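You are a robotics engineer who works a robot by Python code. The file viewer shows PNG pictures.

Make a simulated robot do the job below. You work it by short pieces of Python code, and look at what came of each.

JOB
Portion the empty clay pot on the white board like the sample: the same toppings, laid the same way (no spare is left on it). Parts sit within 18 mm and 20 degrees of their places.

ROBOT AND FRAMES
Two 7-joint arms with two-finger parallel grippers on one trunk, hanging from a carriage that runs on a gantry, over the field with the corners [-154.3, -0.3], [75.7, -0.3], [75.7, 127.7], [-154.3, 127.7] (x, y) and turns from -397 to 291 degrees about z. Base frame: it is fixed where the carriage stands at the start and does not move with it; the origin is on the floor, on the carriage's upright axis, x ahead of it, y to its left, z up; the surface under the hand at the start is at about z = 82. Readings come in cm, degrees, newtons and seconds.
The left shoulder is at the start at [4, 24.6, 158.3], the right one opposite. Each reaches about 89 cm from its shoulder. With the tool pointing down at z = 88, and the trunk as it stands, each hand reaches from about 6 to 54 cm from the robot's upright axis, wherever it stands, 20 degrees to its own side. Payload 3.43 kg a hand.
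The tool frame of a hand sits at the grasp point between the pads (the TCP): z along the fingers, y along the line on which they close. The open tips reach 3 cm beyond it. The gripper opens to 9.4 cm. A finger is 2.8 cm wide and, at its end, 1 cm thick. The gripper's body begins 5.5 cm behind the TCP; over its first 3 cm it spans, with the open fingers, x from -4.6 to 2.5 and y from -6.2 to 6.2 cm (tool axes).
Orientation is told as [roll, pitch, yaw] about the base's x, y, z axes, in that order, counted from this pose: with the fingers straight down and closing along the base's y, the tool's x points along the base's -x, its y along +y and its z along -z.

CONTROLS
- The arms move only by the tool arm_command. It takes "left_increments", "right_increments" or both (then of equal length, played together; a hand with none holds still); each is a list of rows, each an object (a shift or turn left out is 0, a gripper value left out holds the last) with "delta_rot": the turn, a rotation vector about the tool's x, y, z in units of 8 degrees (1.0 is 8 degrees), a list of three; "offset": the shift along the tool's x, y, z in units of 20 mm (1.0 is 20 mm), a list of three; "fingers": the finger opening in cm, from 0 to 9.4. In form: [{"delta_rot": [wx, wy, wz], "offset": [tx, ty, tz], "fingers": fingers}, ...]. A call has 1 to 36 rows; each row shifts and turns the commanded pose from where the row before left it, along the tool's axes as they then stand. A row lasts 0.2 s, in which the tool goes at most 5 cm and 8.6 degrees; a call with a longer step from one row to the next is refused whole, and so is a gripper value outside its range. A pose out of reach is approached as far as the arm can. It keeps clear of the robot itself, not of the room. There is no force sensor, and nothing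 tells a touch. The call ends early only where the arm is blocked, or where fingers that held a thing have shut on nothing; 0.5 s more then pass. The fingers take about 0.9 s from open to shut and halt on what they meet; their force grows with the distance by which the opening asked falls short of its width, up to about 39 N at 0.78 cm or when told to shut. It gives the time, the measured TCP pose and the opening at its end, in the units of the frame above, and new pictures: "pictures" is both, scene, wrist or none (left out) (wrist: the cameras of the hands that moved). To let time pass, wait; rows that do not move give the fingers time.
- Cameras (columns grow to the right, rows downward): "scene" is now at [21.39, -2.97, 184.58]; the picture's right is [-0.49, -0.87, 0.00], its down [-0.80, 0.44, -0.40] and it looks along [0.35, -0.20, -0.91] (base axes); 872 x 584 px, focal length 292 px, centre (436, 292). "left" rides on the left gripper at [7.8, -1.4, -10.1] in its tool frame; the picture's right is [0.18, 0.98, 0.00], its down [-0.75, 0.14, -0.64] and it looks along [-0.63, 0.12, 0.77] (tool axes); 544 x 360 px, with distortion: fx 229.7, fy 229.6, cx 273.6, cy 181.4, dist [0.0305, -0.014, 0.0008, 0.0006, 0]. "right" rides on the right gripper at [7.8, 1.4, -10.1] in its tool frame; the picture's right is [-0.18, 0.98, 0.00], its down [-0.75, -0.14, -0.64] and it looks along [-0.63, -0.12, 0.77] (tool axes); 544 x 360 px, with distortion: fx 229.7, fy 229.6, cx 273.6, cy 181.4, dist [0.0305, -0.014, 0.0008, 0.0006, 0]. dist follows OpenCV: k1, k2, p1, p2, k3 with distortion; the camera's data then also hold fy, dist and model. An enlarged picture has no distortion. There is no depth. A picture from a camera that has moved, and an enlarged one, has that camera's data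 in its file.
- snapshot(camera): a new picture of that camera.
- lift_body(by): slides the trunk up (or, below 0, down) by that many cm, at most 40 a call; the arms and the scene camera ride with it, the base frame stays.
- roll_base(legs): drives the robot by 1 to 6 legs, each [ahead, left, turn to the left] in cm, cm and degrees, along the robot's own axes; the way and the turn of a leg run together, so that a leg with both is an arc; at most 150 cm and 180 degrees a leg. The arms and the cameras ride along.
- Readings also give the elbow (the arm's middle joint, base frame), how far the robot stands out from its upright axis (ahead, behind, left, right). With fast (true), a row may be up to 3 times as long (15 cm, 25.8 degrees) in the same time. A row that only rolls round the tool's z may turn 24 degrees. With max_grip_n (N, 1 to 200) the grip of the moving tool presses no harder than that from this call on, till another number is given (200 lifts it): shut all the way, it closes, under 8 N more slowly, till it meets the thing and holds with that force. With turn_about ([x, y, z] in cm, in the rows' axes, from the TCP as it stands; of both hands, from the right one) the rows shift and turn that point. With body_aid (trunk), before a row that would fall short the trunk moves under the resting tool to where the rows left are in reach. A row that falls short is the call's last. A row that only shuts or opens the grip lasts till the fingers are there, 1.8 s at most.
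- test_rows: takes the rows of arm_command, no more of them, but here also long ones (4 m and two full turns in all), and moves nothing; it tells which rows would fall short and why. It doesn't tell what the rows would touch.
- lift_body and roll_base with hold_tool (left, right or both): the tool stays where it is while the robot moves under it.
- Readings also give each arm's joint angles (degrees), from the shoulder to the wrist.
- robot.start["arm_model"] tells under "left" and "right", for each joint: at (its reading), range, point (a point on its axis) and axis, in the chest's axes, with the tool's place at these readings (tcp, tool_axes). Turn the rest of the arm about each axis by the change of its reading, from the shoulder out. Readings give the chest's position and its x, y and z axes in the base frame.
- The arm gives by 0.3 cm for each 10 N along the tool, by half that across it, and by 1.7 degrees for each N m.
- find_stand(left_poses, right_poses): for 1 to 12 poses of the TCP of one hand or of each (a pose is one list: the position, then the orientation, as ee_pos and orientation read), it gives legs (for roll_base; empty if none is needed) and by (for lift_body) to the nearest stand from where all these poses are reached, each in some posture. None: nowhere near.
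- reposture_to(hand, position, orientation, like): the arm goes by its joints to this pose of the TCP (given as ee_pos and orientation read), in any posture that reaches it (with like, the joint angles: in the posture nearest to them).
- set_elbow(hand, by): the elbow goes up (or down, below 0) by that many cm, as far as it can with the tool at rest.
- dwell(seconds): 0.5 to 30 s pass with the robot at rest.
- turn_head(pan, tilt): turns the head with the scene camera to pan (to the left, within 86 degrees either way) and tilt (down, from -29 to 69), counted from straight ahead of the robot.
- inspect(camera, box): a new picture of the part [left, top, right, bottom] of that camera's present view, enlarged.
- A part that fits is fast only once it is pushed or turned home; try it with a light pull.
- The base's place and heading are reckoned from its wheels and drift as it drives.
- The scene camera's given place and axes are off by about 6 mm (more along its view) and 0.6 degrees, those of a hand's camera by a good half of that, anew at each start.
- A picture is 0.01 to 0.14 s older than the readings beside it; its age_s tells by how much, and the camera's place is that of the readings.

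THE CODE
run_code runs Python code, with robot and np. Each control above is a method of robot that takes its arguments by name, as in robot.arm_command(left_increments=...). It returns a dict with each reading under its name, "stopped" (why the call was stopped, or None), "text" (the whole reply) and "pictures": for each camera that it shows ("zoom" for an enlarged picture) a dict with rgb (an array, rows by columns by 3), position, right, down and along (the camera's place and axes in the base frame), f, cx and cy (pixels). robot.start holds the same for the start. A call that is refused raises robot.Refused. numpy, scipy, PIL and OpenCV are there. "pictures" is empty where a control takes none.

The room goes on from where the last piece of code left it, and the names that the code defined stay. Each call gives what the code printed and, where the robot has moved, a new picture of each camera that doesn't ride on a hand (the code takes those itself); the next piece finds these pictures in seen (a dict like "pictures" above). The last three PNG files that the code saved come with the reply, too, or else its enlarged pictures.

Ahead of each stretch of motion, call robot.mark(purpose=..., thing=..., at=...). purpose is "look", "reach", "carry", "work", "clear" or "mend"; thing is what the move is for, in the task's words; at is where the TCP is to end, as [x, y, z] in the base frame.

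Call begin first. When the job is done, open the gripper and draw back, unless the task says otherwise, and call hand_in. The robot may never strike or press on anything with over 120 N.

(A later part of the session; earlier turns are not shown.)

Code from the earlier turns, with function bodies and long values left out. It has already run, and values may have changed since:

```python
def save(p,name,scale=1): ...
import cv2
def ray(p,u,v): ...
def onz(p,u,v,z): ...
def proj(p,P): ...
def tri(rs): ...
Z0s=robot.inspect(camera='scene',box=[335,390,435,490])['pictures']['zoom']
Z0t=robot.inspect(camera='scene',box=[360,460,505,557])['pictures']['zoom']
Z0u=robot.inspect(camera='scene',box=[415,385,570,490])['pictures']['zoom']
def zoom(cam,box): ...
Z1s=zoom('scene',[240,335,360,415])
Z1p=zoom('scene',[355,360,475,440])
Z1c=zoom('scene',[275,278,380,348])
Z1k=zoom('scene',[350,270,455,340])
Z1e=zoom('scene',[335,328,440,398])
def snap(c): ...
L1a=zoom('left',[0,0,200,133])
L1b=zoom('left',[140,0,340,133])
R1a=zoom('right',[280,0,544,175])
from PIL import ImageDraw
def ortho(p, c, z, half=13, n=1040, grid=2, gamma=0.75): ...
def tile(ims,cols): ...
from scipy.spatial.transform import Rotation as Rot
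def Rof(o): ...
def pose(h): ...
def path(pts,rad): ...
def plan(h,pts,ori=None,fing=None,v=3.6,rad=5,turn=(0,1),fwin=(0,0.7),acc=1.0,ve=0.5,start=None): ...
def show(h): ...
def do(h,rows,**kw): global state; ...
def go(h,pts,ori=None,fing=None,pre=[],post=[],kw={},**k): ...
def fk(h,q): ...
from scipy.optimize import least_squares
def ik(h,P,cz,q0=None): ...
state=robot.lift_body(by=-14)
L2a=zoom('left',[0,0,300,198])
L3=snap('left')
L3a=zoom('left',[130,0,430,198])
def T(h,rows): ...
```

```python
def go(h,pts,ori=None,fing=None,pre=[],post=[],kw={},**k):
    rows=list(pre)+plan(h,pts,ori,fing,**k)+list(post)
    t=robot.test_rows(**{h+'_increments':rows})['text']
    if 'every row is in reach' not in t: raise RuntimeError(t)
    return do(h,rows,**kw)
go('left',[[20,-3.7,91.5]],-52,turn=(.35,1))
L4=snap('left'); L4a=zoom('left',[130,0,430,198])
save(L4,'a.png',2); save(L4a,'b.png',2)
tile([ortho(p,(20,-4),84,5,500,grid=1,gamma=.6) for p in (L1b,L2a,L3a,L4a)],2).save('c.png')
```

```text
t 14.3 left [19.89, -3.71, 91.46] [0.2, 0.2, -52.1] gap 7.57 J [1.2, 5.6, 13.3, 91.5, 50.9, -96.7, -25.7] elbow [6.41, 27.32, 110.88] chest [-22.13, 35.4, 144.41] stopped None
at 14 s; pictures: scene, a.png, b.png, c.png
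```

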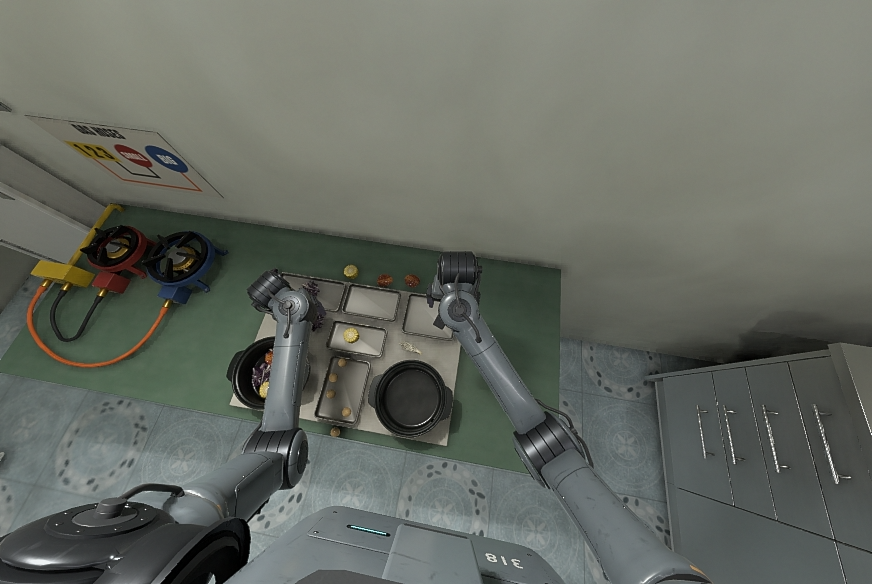

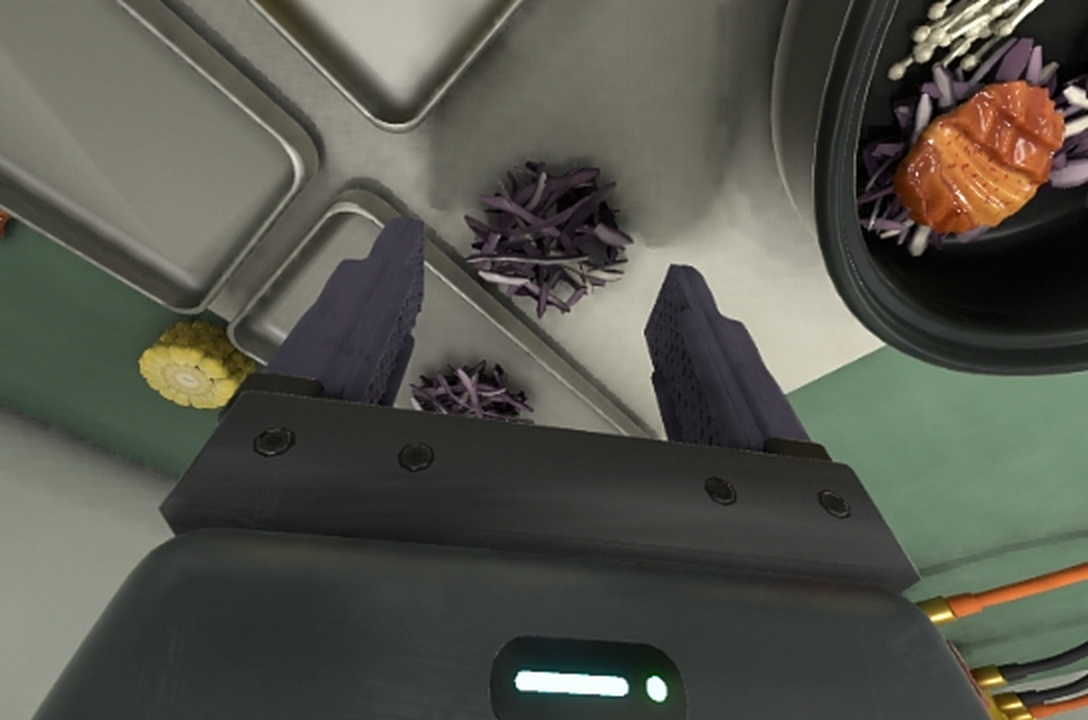

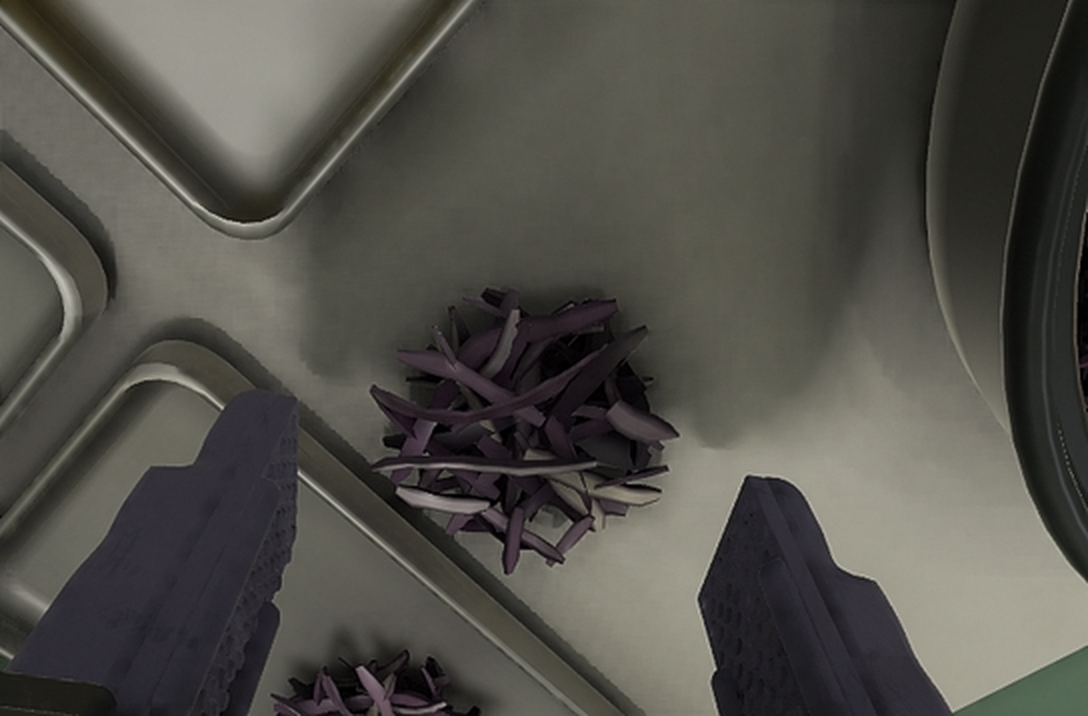

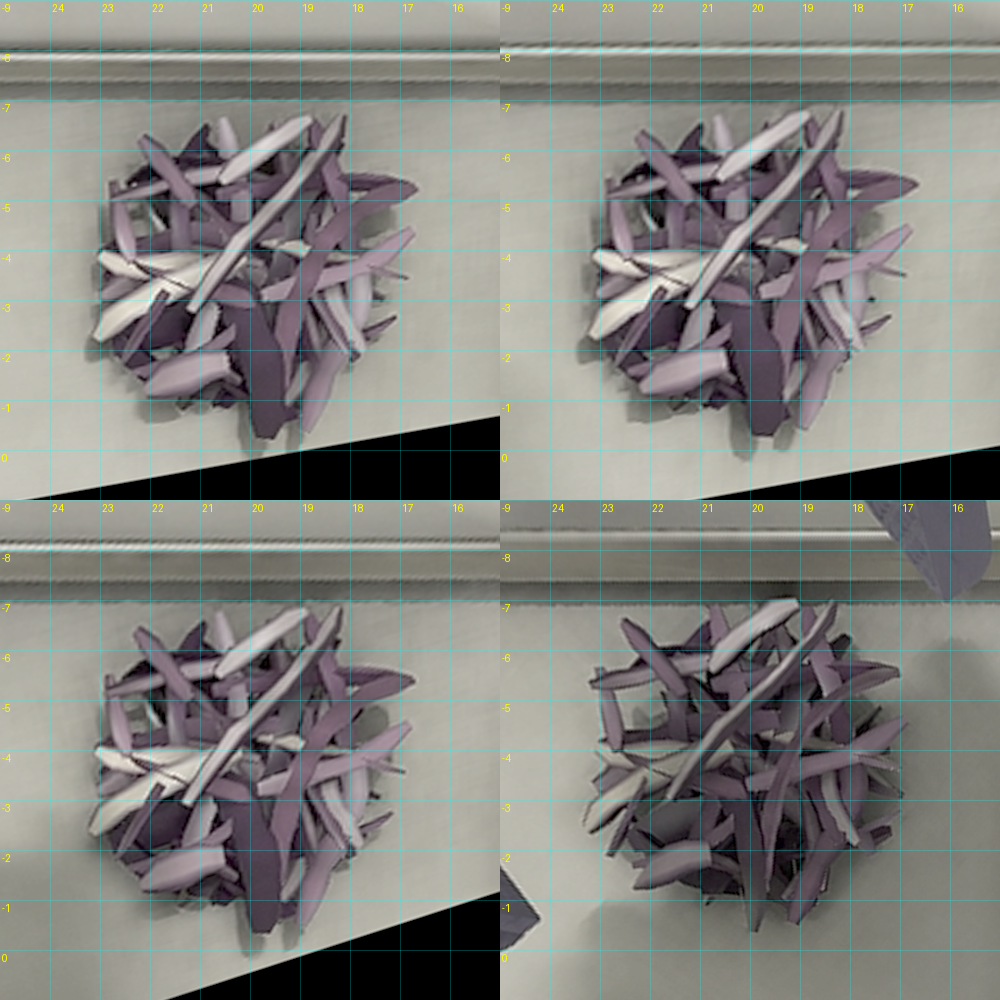

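```python
L4k=zoom('left',[364,0,544,120]); L4c=zoom('left',[30,130,180,229]); R2a=zoom('right',[280,50,544,225])
Z3=zoom('scene',[320,255,470,355]); Z3p=zoom('scene',[310,345,460,445])
VIEWS={}
def reg(cam,grp,**ps):
    for n,p in ps.items(): VIEWS[n]=(cam,grp,p)
reg('scene','s0',Z0s=Z0s,Z0t=Z0t,Z0u=Z0u)
reg('scene','s1',Z1s=Z1s,Z1p=Z1p,Z1c=Z1c,Z1k=Z1k,Z1e=Z1e)
reg('scene','s3',Z3=Z3,Z3p=Z3p)
reg('left','l1',L1a=L1a,L1b=L1b); reg('left','l2',L2a=L2a); reg('left','l3',L3a=L3a,L3=L3); reg('left','l4',L4a=L4a,L4k=L4k,L4c=L4c)
reg('right','r1',R1a=R1a); reg('right','r2',R2a=R2a)
MNT={c:np.zeros(6) for c in ('scene','left','right')}; GRP={}
def corr(p,cam,grp=None,M=None,G=None):
    m=(M or MNT)[cam]; A=np.array([p['right'],p['down'],p['along']]).T
    pos=p['position']+A@m[:3]; A=A@Rot.from_rotvec(np.radians(m[3:])).as_matrix()
    g=(G or GRP).get(grp)
    if g is not None: pos=pos+g[:3]; A=Rot.from_rotvec(np.radians(g[3:])).as_matrix()@A
    q=dict(p); q.update(position=pos,right=A[:,0],down=A[:,1],along=A[:,2]); return q
def V(n): c,g,p=VIEWS[n]; return corr(p,c,g)
def lab(im,t): ImageDraw.Draw(im).text((im.width//2,im.height-14),t,fill='white'); return im
def sheet(P,names,half=3,n=360,cols=4,grid=1): return tile([lab(ortho(V(k),P[:2],P[2],half,n,grid=grid),k) for k in names],cols)
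sheet((13,-22,85),['Z1c','Z3','L3a','L4c','R1a','R2a'],cols=3,n=420).save('a.png')
sheet((26.5,8.5,87.3),['Z0s','Z1s','L4k'],cols=3,half=4.5,n=480).save('b.png')
sheet((7,-1.4,86.5),['Z0t','Z1e','Z3','L1a','L2a'],cols=3,n=420).save('c.png')
```

```text
at 14 s; pictures: a.png, b.png, c.png
```

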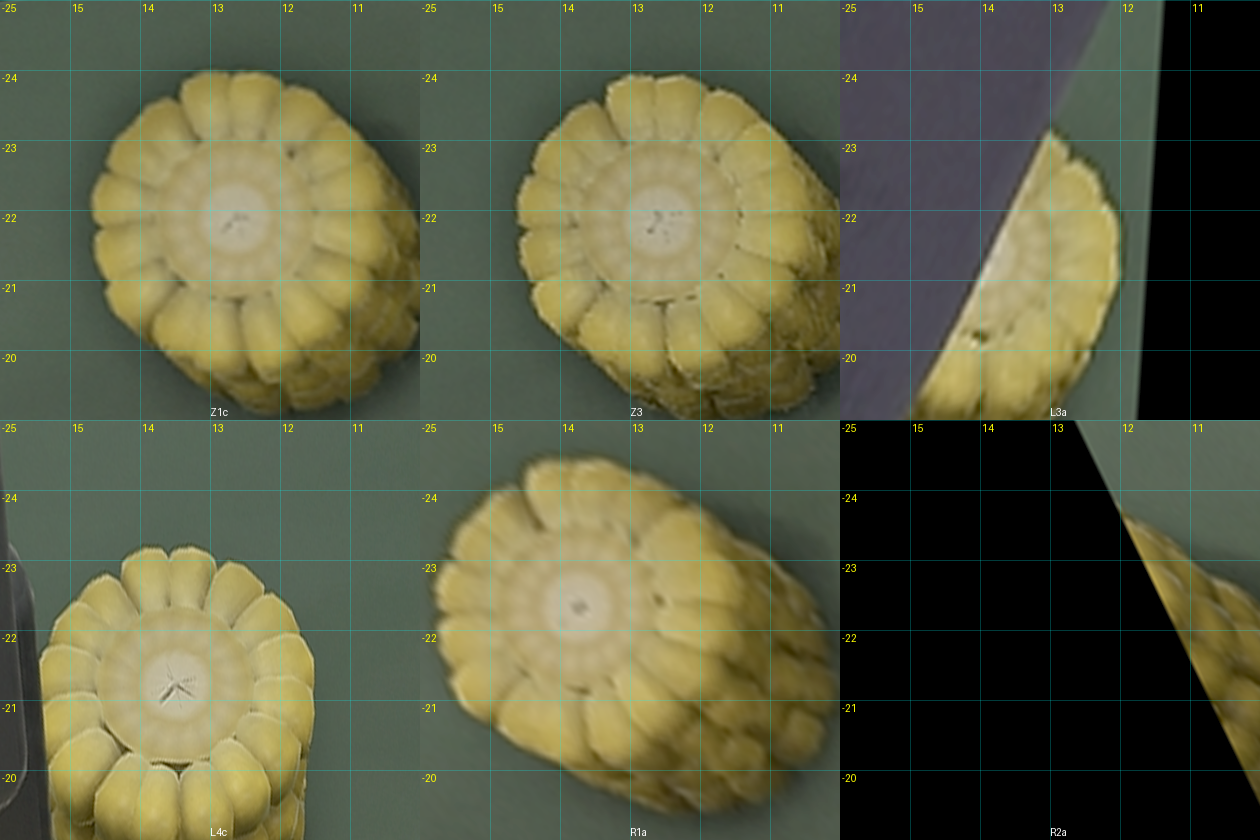

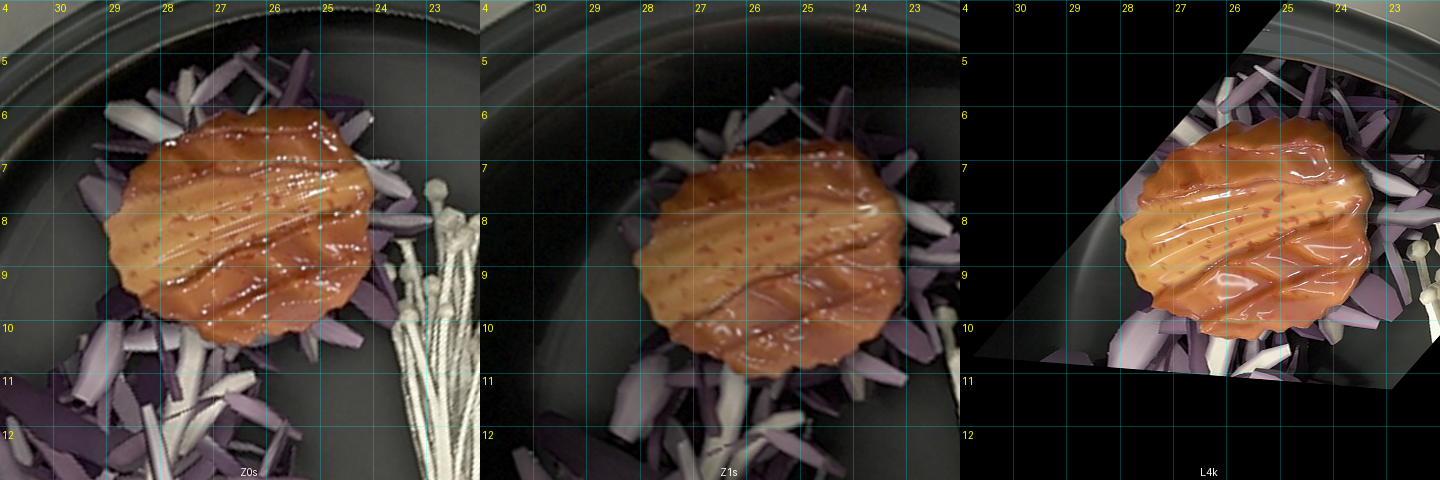

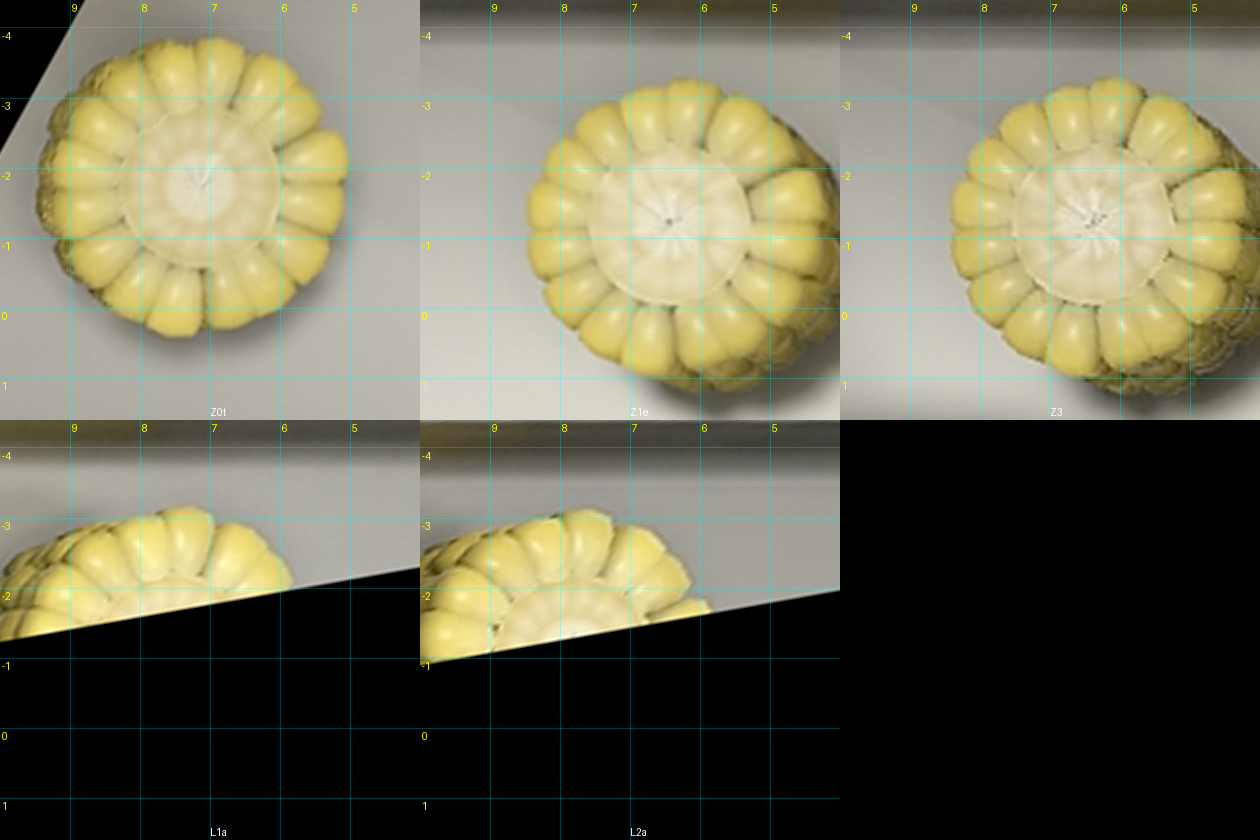

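```python
OBS={}; PTS={}
def patch(p,P,half,res=0.03):
    n=int(round(2*half/res)); return np.array(ortho(p,P[:2],P[2],half,n,grid=0)).astype(np.float32)
def match(name,P,names,th=1.0,sr=1.6,minc=0.6,blur=2.0,quiet=False):
    P=np.array(P,float); res=0.03
    def prep(a):
        a=cv2.GaussianBlur(a,(0,0),blur); return a-cv2.GaussianBlur(a,(0,0),25)
    OBS.setdefault(name,{})
    if names[0] in OBS[name]: P=onz(V(names[0]),*OBS[name][names[0]],P[2])
    big=prep(patch(V(names[0]),P,th+0.6)); t=big[20:-20,20:-20]
    OBS[name][names[0]]=proj(V(names[0]),P); out=[]
    for k in names[1:]:
        m=cv2.matchTemplate(prep(patch(V(k),P,th+sr)),t,cv2.TM_CCOEFF_NORMED); _,c,_,(u,v)=cv2.minMaxLoc(m)
        d=np.array([-(u-(m.shape[1]-1)/2)*res,(v-(m.shape[0]-1)/2)*res,0]); out.append('%s %.2f (%.2f,%.2f)'%(k,c,d[0],d[1]))
        if c>minc: OBS[name][k]=proj(V(k),P+d)
    PTS.setdefault(name,P)
    if not quiet: print(name,' | '.join(out))
def manual(name,z,**obs):
    OBS.setdefault(name,{})
    for k,xy in obs.items(): OBS[name][k]=proj(V(k),[*xy,z]); PTS.setdefault(name,np.array([*xy,z],float))
manual('corn2',85,Z1c=(12.62,-21.87),Z3=(12.6,-21.83),L4c=(13.48,-21.22),R1a=(13.75,-22.35))
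match('corn1',(7.15,-1.75,86.5),['Z0t','Z1e','Z3'],th=1.8)
match('corn1e',(7.15,-3.2,86.5),['Z0t','Z1e','Z3','L1a','L2a'],th=0.7)
match('skim',(26.5,8.2,87.3),['Z0s','Z1s','L4k'],th=1.3)
match('k1',(2.5,-20.9,83),['L1a','L2a','L3','R1a','R2a','Z1k','Z3','Z0u'],th=2.6)
match('k2',(-6.3,-22.2,83),['L1a','L2a','R1a','R2a','Z1k','Z3','Z0u'],th=2.6)
for i,P in enumerate([(19.5,-6.2,84.6),(22.3,-3.1,84.5),(21.3,-1.5,84.6),(20.3,-4.1,85.3),(18.8,-3.3,85.2),(21.7,-5.6,84.5)]):
    match('cab1_%d'%i,P,['L3a','L1b','L2a','L4a','Z0u','Z1c'],th=0.9,sr=1.3)
for i,P in enumerate([(25.9,-14.3,85),(23.5,-12.1,85.3)]):
    match('cab2_%d'%i,P,['L1b','L3a','L2a','Z1c'],th=0.9,sr=1.3)
match('trc1',(14.3,-8.3,85.7),['L2a','L1b','L3a','L4a','Z0u','Z1c','Z3'],th=0.9)
match('trc2',(13.0,-4.5,85.7),['L2a','L1b','L3','L4a','Z0u','Z1e','Z3'],th=0.9)
match('trc3',(11.4,-8.3,85.7),['L2a','L1a','L3','L4a','Z0u','Z1k','Z3'],th=0.9)
match('trc4',(-3.8,-17.0,85.7),['L1a','L2a','R1a','R2a','Z0u','Z1k','Z3'],th=0.9)
match('trc5',(-7.2,-17.0,85.7),['L1a','R1a','R2a','Z1k','Z3'],th=0.9)
sheet((35.8,-17.6,83.7),['L1b','L2a','L3a','Z1c'],half=2,cols=4).save('a.png')
sheet((22.8,8,85.6),['Z0s','Z1s','L4k'],half=2,cols=3,n=420).save('b.png')
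sheet((13,-6.5,85.7),['L2a','L1b','L3','L4a','Z0u','Z3'],half=4,cols=3,n=420).save('c.png')
```

```text
corn1 Z1e 0.66 (-0.79,0.55) | Z3 0.63 (-0.85,0.55)
corn1e Z1e 0.78 (-0.72,0.60) | Z3 0.73 (-0.75,0.57) | L1a 0.60 (0.42,0.72) | L2a 0.77 (0.72,0.72)
skim Z1s 0.83 (-0.84,0.54) | L4k 0.63 (-0.69,0.09)
k1 L2a 0.56 (0.22,0.01) | L3 0.49 (0.16,-0.01) | R1a 0.66 (-0.07,-0.58) | R2a 0.65 (-0.22,-0.73) | Z1k 0.75 (-1.12,-0.14) | Z3 0.75 (-1.12,-0.10) | Z0u 0.71 (-0.40,-0.65)
k2 L2a 0.76 (0.26,0.01) | R1a 0.62 (-0.16,-0.58) | R2a 0.36 (-0.28,-0.53) | Z1k 0.65 (-1.16,-0.14) | Z3 0.65 (-1.19,-0.10) | Z0u 0.64 (-0.46,-0.70)
cab1_0 L1b 0.94 (-0.10,0.04) | L2a 0.98 (0.04,0.07) | L4a 0.85 (0.01,-0.01) | Z0u 0.80 (-0.22,-0.49) | Z1c 0.90 (-0.70,-0.20)
cab1_1 L1b 0.98 (-0.07,0.07) | L2a 0.96 (0.04,0.07) | L4a 0.74 (-0.04,-0.07) | Z0u 0.96 (-0.26,-0.55) | Z1c 0.89 (-0.61,-0.14)
cab1_2 L1b 0.96 (-0.04,0.07) | L2a 0.95 (0.10,0.07) | L4a 0.69 (-0.34,-0.14) | Z0u 0.83 (-0.32,-0.61) | Z1c 0.77 (-0.85,-0.20)
cab1_3 L1b 0.96 (-0.07,0.01) | L2a 0.96 (0.14,0.07) | L4a 0.69 (-0.49,-0.07) | Z0u 0.91 (-0.43,-0.77) | Z1c 0.72 (-1.09,-0.28)
cab1_4 L1b 0.96 (-0.07,0.01) | L2a 0.93 (0.14,0.04) | L4a 0.70 (-0.53,-0.04) | Z0u 0.78 (-0.43,-0.70) | Z1c 0.55 (-1.12,-0.22)
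cab1_5 L1b 0.96 (-0.04,0.04) | L2a 0.96 (0.07,0.04) | L4a 0.56 (-0.26,-0.04) | Z0u 0.74 (-0.22,-0.55) | Z1c 0.68 (-0.70,-0.10)
cab2_0 L3a 0.91 (0.04,-0.04) | L2a 0.93 (0.14,-0.01) | Z1c 0.87 (-0.73,-0.16)
cab2_1 L3a 0.93 (0.01,0.04) | L2a 0.94 (0.14,0.04) | Z1c 0.72 (-0.91,-0.16)
trc1 L1b 0.79 (-0.26,-0.07) | L3a 0.84 (-0.16,-0.04) | L4a 0.57 (0.58,-1.40) | Z0u 0.79 (-0.61,-0.82) | Z1c 0.59 (-1.33,-0.28) | Z3 0.59 (-1.40,-0.28)
trc2 L1b 0.97 (-0.28,-0.07) | L3 0.99 (-0.10,-0.04) | L4a 0.95 (-0.55,-0.01) | Z0u 0.68 (-0.53,-1.60) | Z1e 0.87 (-1.60,-0.22) | Z3 0.89 (-1.43,-0.20)
trc3 L1a 0.91 (-0.22,-0.04) | L3 0.96 (-0.14,-0.04) | L4a 0.58 (-1.54,0.14) | Z0u 0.72 (-0.55,-0.79) | Z1k 0.51 (-1.30,-0.22) | Z3 0.44 (-1.36,-0.22)
trc4 L2a 0.72 (0.26,0.43) | R1a 0.81 (0.04,-0.79) | R2a 0.83 (-1.33,-0.32) | Z0u 0.71 (-0.07,-1.40) | Z1k 0.82 (-0.97,-0.46) | Z3 0.83 (-1.03,-0.32)
trc5 R1a 0.80 (-0.38,-0.70) | R2a 0.75 (-0.20,-0.38) | Z1k 0.72 (-1.33,-0.38) | Z3 0.78 (-1.24,-0.22)
at 14 s; pictures: a.png, b.png, c.png
```

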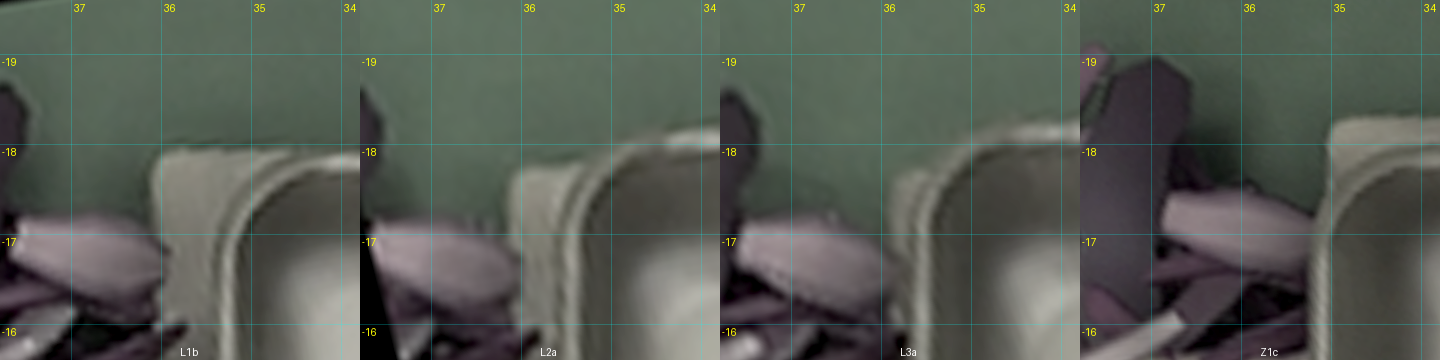

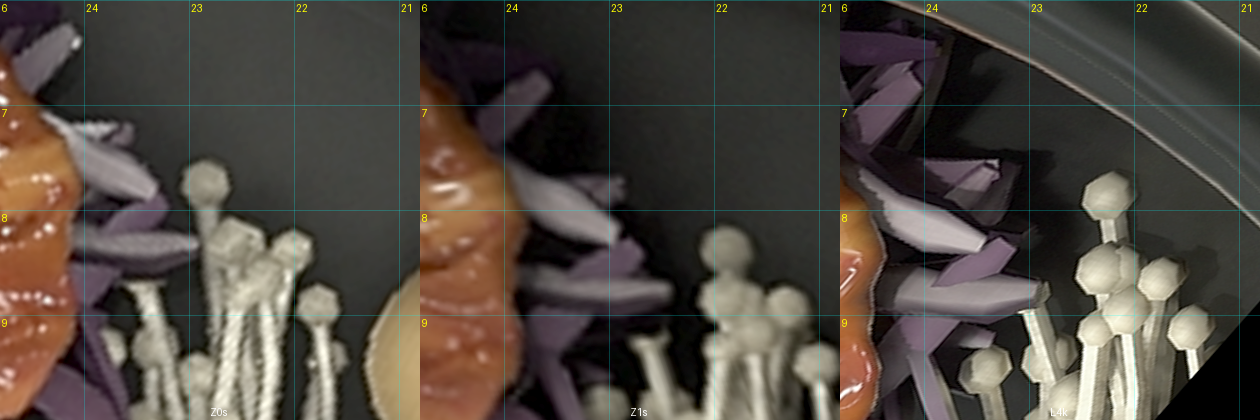

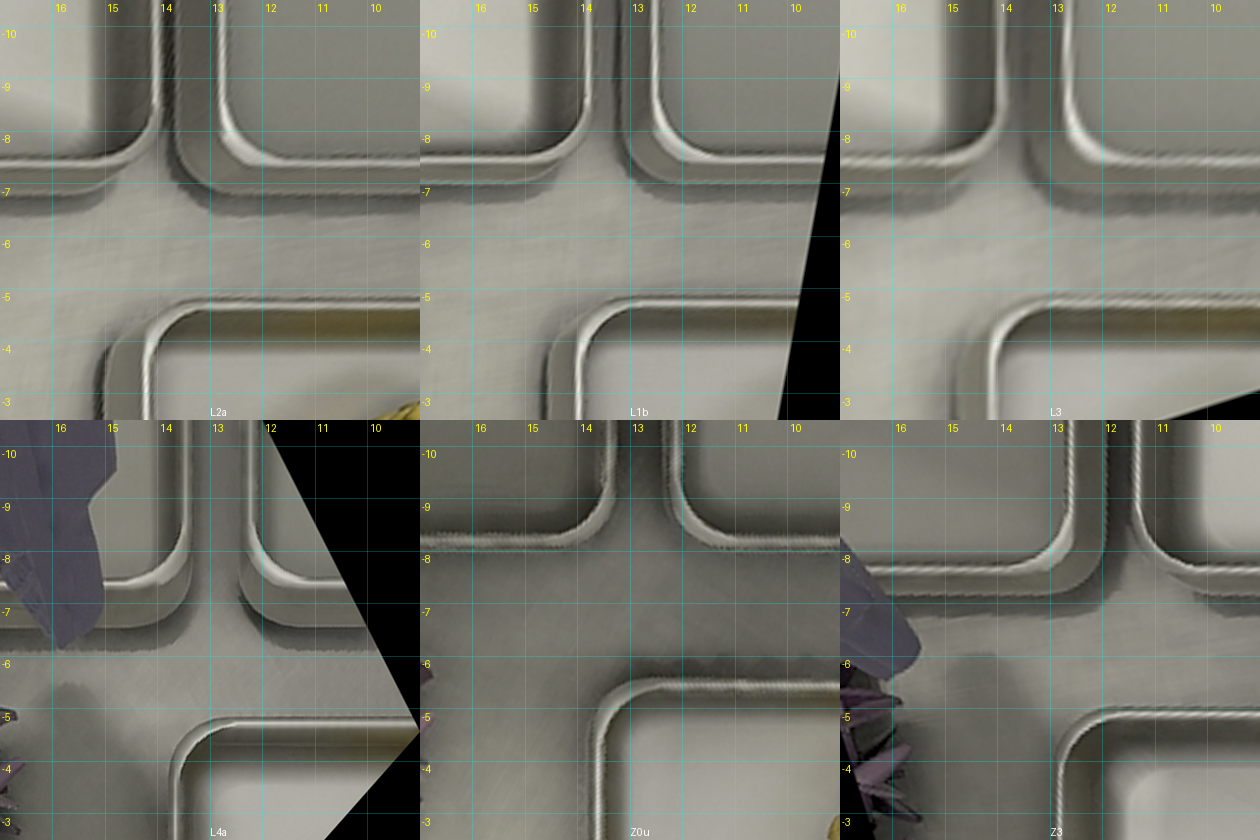

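```python
manual('bcorner',83.7,L1b=(36.1,-17.93),L2a=(36.13,-17.75),L3a=(35.9,-17.72),Z1c=(35.03,-18.28))
manual('cap',85.6,Z0s=(22.85,7.76),Z1s=(21.88,8.37),L4k=(22.25,7.87))
manual('scorn',85,Z0s=(25.35,17.25)); OBS['scorn']['Z1s']=np.array([364,417.])
for n,(a,b) in dict(se1=((534,337),(546,268)),se2=((491,380),(542,333)),se3=((438,396),(508,394)),sh1=((466,536),(592,424)),sh2=((586,463),(640,268))).items():
    OBS[n]={'Z0s':np.array(a,float),'Z1s':np.array(b,float)}; PTS[n]=onz(Z0s,*a,86)
OBS['ph']={'Z0t':np.array([494,472.]),'Z1p':np.array([204,159.])}; PTS['ph']=np.array([-3.8,9.4,90])
for n,(a,b) in dict(e1=((428,146),(168,339)),e2=((333,168),(103,445))).items():
    OBS[n]={'Z0t':np.array(a,float),'Z1e':np.array(b,float)}; PTS[n]=onz(Z0t,*a,85)
OBS['trc2'].pop('Z0u',None); OBS.pop('trc4',None); PTS.pop('trc4',None)
from scipy.sparse import lil_matrix
def bundle(verbose=True):
    names=[n for n in OBS if len(OBS[n])>=2]; cams=list(MNT); grps=sorted({VIEWS[k][1] for n in names for k in OBS[n]})
    used=sorted({k for n in names for k in OBS[n]})
    sm=dict(scene=[.5,.5,.8,.5,.5,.5],left=[.3,.3,.45,.3,.3,.3],right=[.3,.3,.45,.3,.3,.3])
    sg=lambda g:[.6,.6,.08,.07,.07,.6] if g=='s0' else [.07,.07,.07,.08,.08,.1]
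    x0=np.concatenate([MNT[c] for c in cams]+[GRP.get(g,np.zeros(6)) for g in grps]+[PTS[n] for n in names])
    def un(x):
        M={c:x[6*i:6*i+6] for i,c in enumerate(cams)};o=18;G={g:x[o+6*i:o+6*i+6] for i,g in enumerate(grps)};o+=6*len(grps)
        return M,G,{n:x[o+3*i:o+3*i+3] for i,n in enumerate(names)}
    def f(x):
        M,G,P=un(x);vs={k:corr(VIEWS[k][2],VIEWS[k][0],VIEWS[k][1],M,G) for k in used}
        r=[M[c]/sm[c] for c in cams]+[G[g]/sg(g) for g in grps]
        for n in names:
            for k,uv in OBS[n].items():
                p=vs[k];z=(P[n]-p['position'])@p['along'];e=(proj(p,P[n])-uv)*z/p['f']/0.05
                r.append(e/(1+(e@e)/6)**.25)
        return np.concatenate(r)
    s=least_squares(f,x0);M,G,P=un(s.x);MNT.update(M);GRP.update(G);PTS.update(P)
    sd=un(np.sqrt(np.diag(np.linalg.inv(s.jac.T@s.jac))))
    print('rms',np.sqrt(np.mean(s.fun**2)))
    for c in cams: print(c,M[c],sd[0][c])
    for n in names:
        if verbose is True or (verbose and n in verbose): print(n,P[n],sd[2][n],np.round(max(tri([ray(V(k),*uv) for k,uv in OBS[n].items()])[1]),2))
bundle(); print(GRP)
```

```text
rms 0.5225290153426982
scene [-0.53 -0.15 -0.38  0.12 -0.08 -0.16] [0.32 0.3  0.38 0.17 0.18 0.2 ]
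left [ 0.03  0.24  0.12 -0.06  0.15  0.14] [0.17 0.21 0.24 0.2  0.18 0.19]
right [-0.15 -0.19  0.18  0.03 -0.01 -0.27] [0.21 0.22 0.28 0.24 0.23 0.2 ]
corn2 [ 13.75 -22.29  84.35] [0.15 0.18 0.31] 0.02
corn1 [ 7.4  -1.44 85.56] [0.15 0.16 0.32] 0.03
corn1e [ 7.45 -2.89 85.71] [0.15 0.16 0.31] 0.05
skim [27.    8.7  86.33] [0.17 0.17 0.31] 0.01
k1 [  2.38 -21.52  82.3 ] [0.15 0.17 0.32] 0.1
k2 [ -6.56 -22.87  82.29] [0.16 0.19 0.34] 0.05
cab1_0 [19.71 -6.4  84.67] [0.15 0.15 0.31] 0.1
cab1_1 [22.51 -3.3  84.63] [0.15 0.15 0.3 ] 0.03
cab1_2 [21.44 -1.78 84.25] [0.15 0.16 0.31] 0.05
cab1_3 [20.35 -4.53 84.62] [0.15 0.15 0.3 ] 0.06
cab1_4 [18.79 -3.71 84.41] [0.15 0.15 0.31] 0.02
cab1_5 [21.92 -5.84 84.49] [0.15 0.15 0.31] 0.05
cab2_0 [ 26.16 -14.62  84.97] [0.15 0.16 0.32] 0.03
cab2_1 [ 23.7  -12.52  84.94] [0.15 0.16 0.31] 0.04
trc1 [14.05 -8.87 84.98] [0.15 0.15 0.32] 0.02
trc2 [12.64 -5.02 84.78] [0.14 0.15 0.31] 0.09
trc3 [11.19 -8.81 85.12] [0.15 0.16 0.32] 0.04
trc5 [ -7.6  -17.74  84.9 ] [0.16 0.18 0.33] 0.3
bcorner [ 36.48 -18.64  82.89] [0.17 0.19 0.34] 0.03
cap [23.29  8.3  84.31] [0.16 0.17 0.31] 0.02
scorn [25.71 17.38 86.59] [0.18 0.19 0.34] 0.03
se1 [20.48  9.93 85.11] [0.17 0.17 0.34] 0.0
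se2 [19.78 12.71 85.07] [0.17 0.17 0.34] 0.02
se3 [20.47 15.45 85.01] [0.17 0.18 0.34] 0.01
sh1 [14.62 15.91 89.71] [0.17 0.18 0.33] 0.03
sh2 [14.5   9.47 89.88] [0.16 0.17 0.33] 0.05
ph [-3.26  9.44 89.61] [0.17 0.18 0.33] 0.02
e1 [ 7.87  6.7  84.37] [0.16 0.17 0.34] 0.01
e2 [ 9.3  11.12 84.45] [0.16 0.17 0.34] 0.01
{'l1': array([ 0.03, -0.01, -0.01, -0.01,  0.01,  0.02]), 'l2': array([-0.04, -0.03, -0.02,  0.01, -0.01, -0.04]), 'l3': array([-0.  ,  0.02,  0.02,  0.  , -0.01,  0.01]), 'l4': array([ 0.  ,  0.01,  0.02, -0.01, -0.  ,  0.01]), 'r1': array([ 0.01, -0.02, -0.  , -0.02,  0.  , -0.03]), 'r2': array([-0.02,  0.02, -0.01,  0.02,  0.01,  0.05]), 's0': array([ 0.01, -0.03,  0.02, -0.01,  0.  , -0.03]), 's1': array([ 0.01,  0.  ,  0.  ,  0.  , -0.02, -0.  ]), 's3': array([ 0.  , -0.  , -0.01, -0.  ,  0.01,  0.01])}
at 14 s; pictures: none, as the robot has not moved
```

```python
def totool(h,P): p,o=pose(h); return Rof(o).T@(np.array(P)-p)
def tip(h,v,uv,y):
    o,d=ray(v,*uv); p,oo=pose(h); R=Rof(oo); o=R.T@(o-p); d=R.T@d; return o+d*(y-o[1])/d[1],o,d
a=tip('left',V('L4a'),(297/2,396/2),-3.785); b=tip('left',V('L4a'),(747/2,477/2),3.785); print(a[0],b[0])
for z in (2.6,2.8,3,3.2,3.4):
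    A=a[1]+a[2]*(z-a[1][2])/a[2][2];B=b[1]+b[2]*(z-b[1][2])/b[2][2];print(z,A,B,B[1]-A[1])
def foot(im,c,half,xy,yaw,gap,t=1.0,col=(255,0,0,255)):
    d=ImageDraw.Draw(im,'RGBA');k=im.width/(2*half);R=Rof([0,0,yaw]);X=R[:2,0];Y=R[:2,1]
    f=lambda p:((c[0]-p[0]+half)*k,(p[1]-c[1]+half)*k)
    for s in (-1,1):
        q=[np.array(xy)+s*Y*a+X*b for a,b in ((gap/2,-1.4),(gap/2,1.4),(gap/2+t,1.4),(gap/2+t,-1.4),(gap/2,-1.4))]
        d.line([f(p) for p in q],fill=col,width=1)
    u,v=f(xy); d.ellipse([u-3,v-3,u+3,v+3],outline=col); return im
def circ(im,c,half,xy,r,col=(0,255,0,255)):
    d=ImageDraw.Draw(im,'RGBA');k=im.width/(2*half);u,v=(c[0]-xy[0]+half)*k,(xy[1]-c[1]+half)*k
    d.ellipse([u-r*k,v-r*k,u+r*k,v+r*k],outline=col); return im
c=(20.3,-3.9)
tile([circ(foot(ortho(V(k),c,z,6,480,grid=1,gamma=.6),c,6,c,-55,7.0),c,6,c,3) for z in (83.8,84.9) for k in ('Z0u','L3a','L4a')],3).save('a.png')
```

```text
[ 2.14 -3.79  1.79] [1.47 3.79 3.14]
2.6 [ 1.77 -3.94  2.6 ] [1.72 3.58 2.6 ] 7.518167814796239
2.8 [ 1.67 -3.98  2.8 ] [1.63 3.65 2.8 ] 7.635112016169437
3 [ 1.58 -4.02  3.  ] [1.53 3.73 3.  ] 7.752056217542633
3.2 [ 1.49 -4.06  3.2 ] [1.44 3.81 3.2 ] 7.869000418915831
3.4 [ 1.4 -4.1  3.4] [1.35 3.89 3.4 ] 7.985944620289026
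at 14 s; pictures: a.png
```

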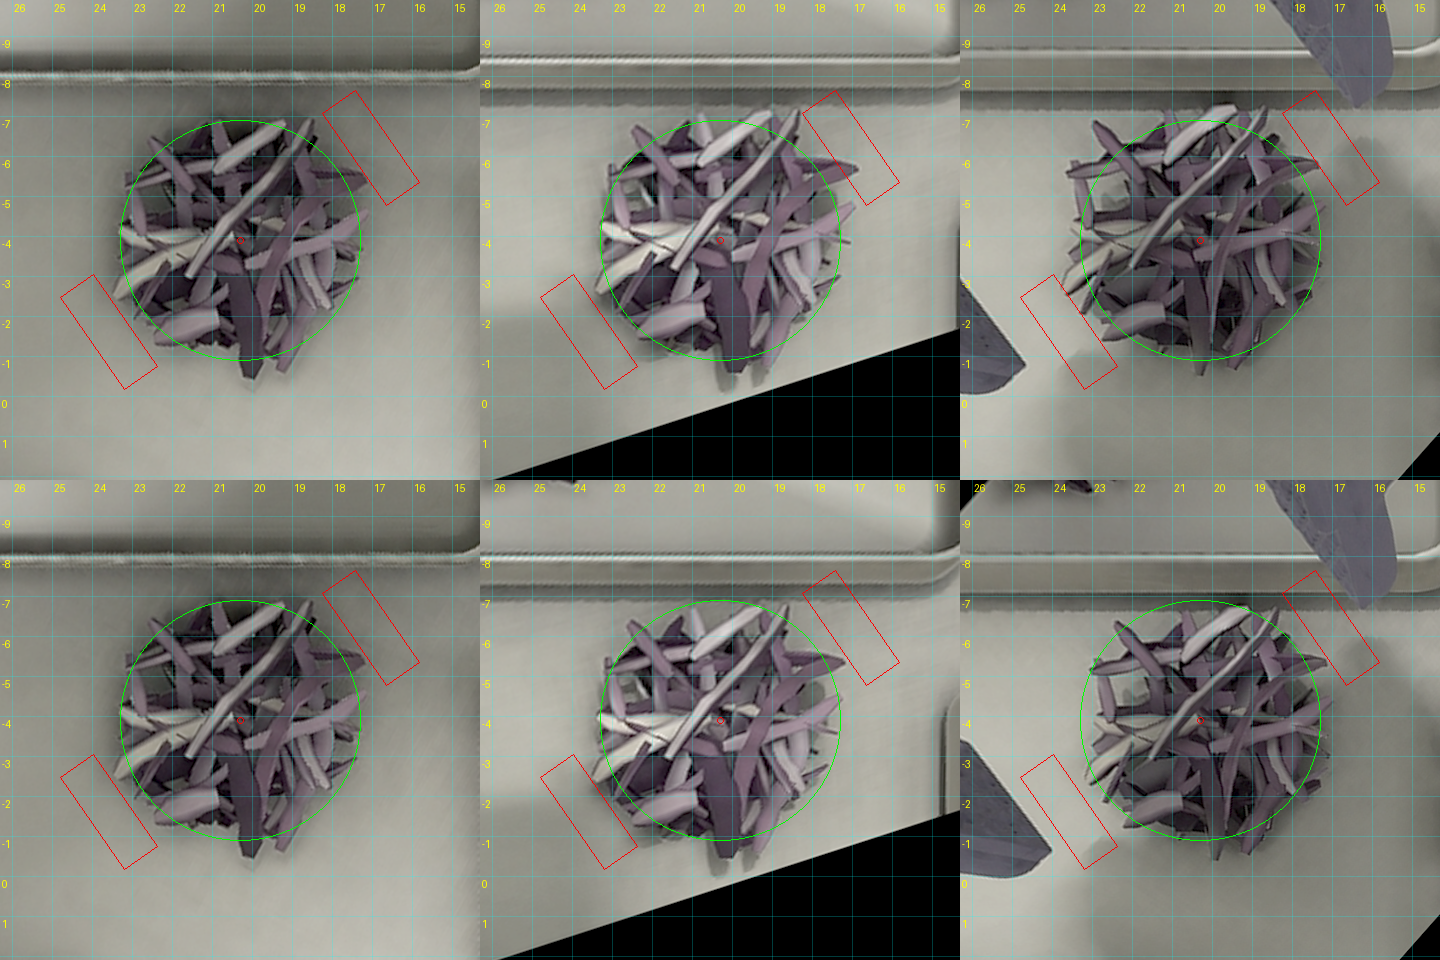

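```python
go('left',[[20.3,-3.9,89],[20.3,-3.9,86.3]],-57,7.0,turn=(0,.6),v=1.5)
do('left',[dict(fingers=0)],max_grip_n=10)
L5=snap('left'); L5a=zoom('left',[150,50,400,215]); L5k=zoom('left',[344,0,544,132])
save(L5,'a.png',2); save(L5a,'b.png',2)
```

```text
t 15.7 left [20.41, -3.89, 86.32] [-0.1, 0.0, -57.2] gap 7.0 J [5.3, -1.6, 23.6, 82.3, 43.4, -85.1, -33.4] elbow [2.76, 25.39, 110.94] chest [-22.13, 35.39, 144.41] stopped None
t 17.4 left [20.18, -3.74, 86.4] [-0.1, 0.0, -57.2] gap 5.05 J [5.1, -1.7, 23.7, 82.5, 43.4, -85.1, -33.4] elbow [2.62, 25.19, 110.89] chest [-22.13, 35.4, 144.41] stopped None
at 17 s; pictures: scene, a.png, b.png
```

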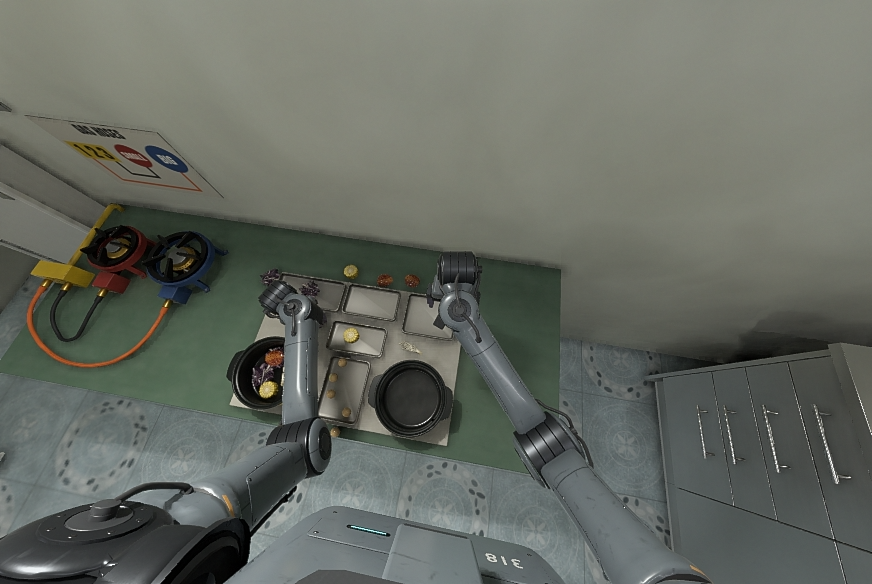

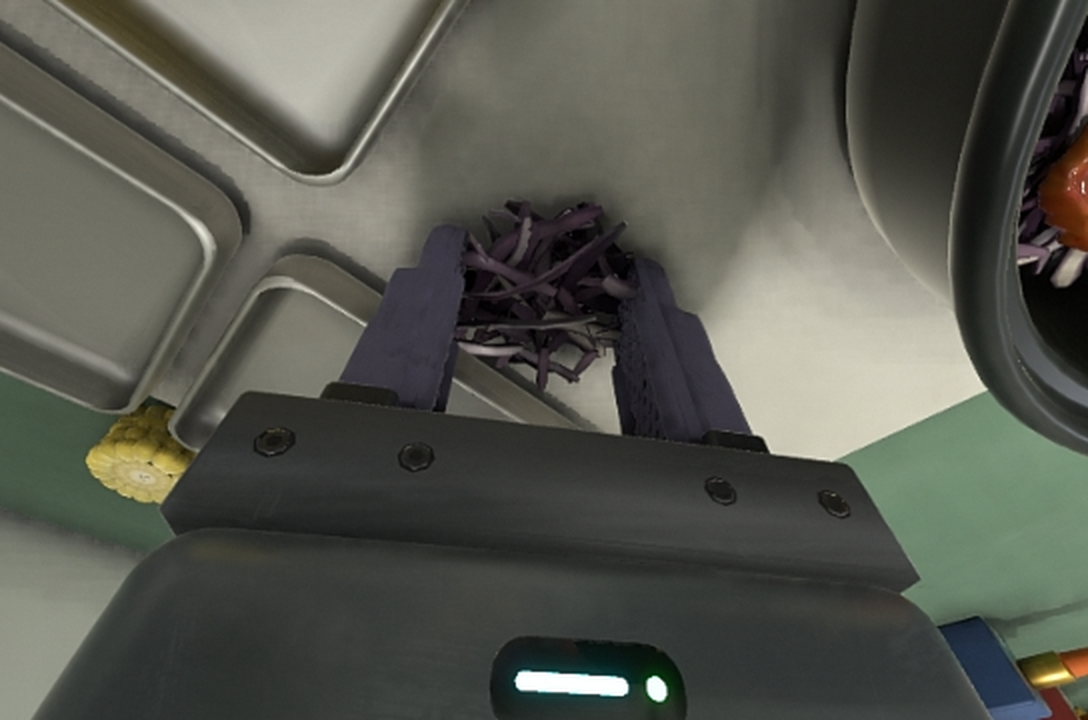

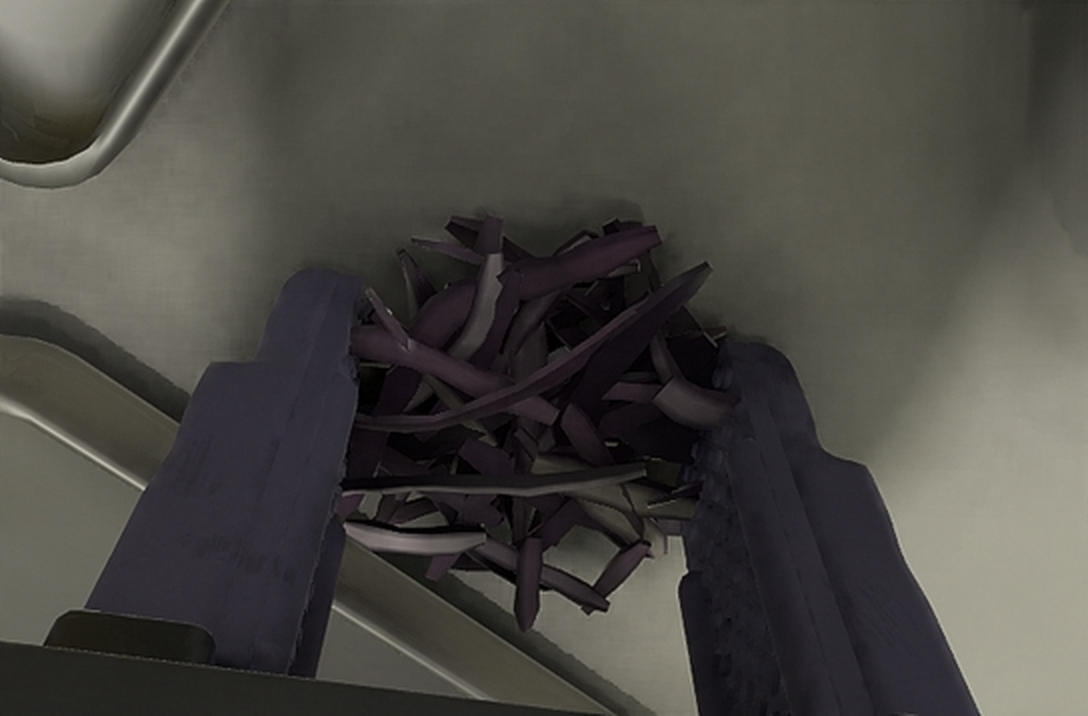

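```python
reg('left','l5',L5=L5,L5a=L5a,L5k=L5k); reg('left','l4',L4=L4)
CS=np.array([25.05,12.5]); CP=np.array([-13.85,12.65])
def potv(k,c,z,n=700):
    im=ortho(V(k),c,z,11.5,n,grid=2,gamma=.6); circ(im,c,11.5,c,9.4); circ(im,c,11.5,c,8.0); circ(im,c,11.5,c,.1); return im
tile([potv('Z0s',CS,90.3),potv('Z1s',CS,90.3),potv('Z1p',CP,90.3),potv('Z3p',CP,90.3)],2).save('a.png')
tile([potv('L4',CS,90.3),potv('L5',CS,90.3)],2).save('b.png')
ortho(V('Z0s'),CS,85,8,960,grid=1).save('c.png')
```

```text
at 17 s; pictures: a.png, b.png, c.png
```

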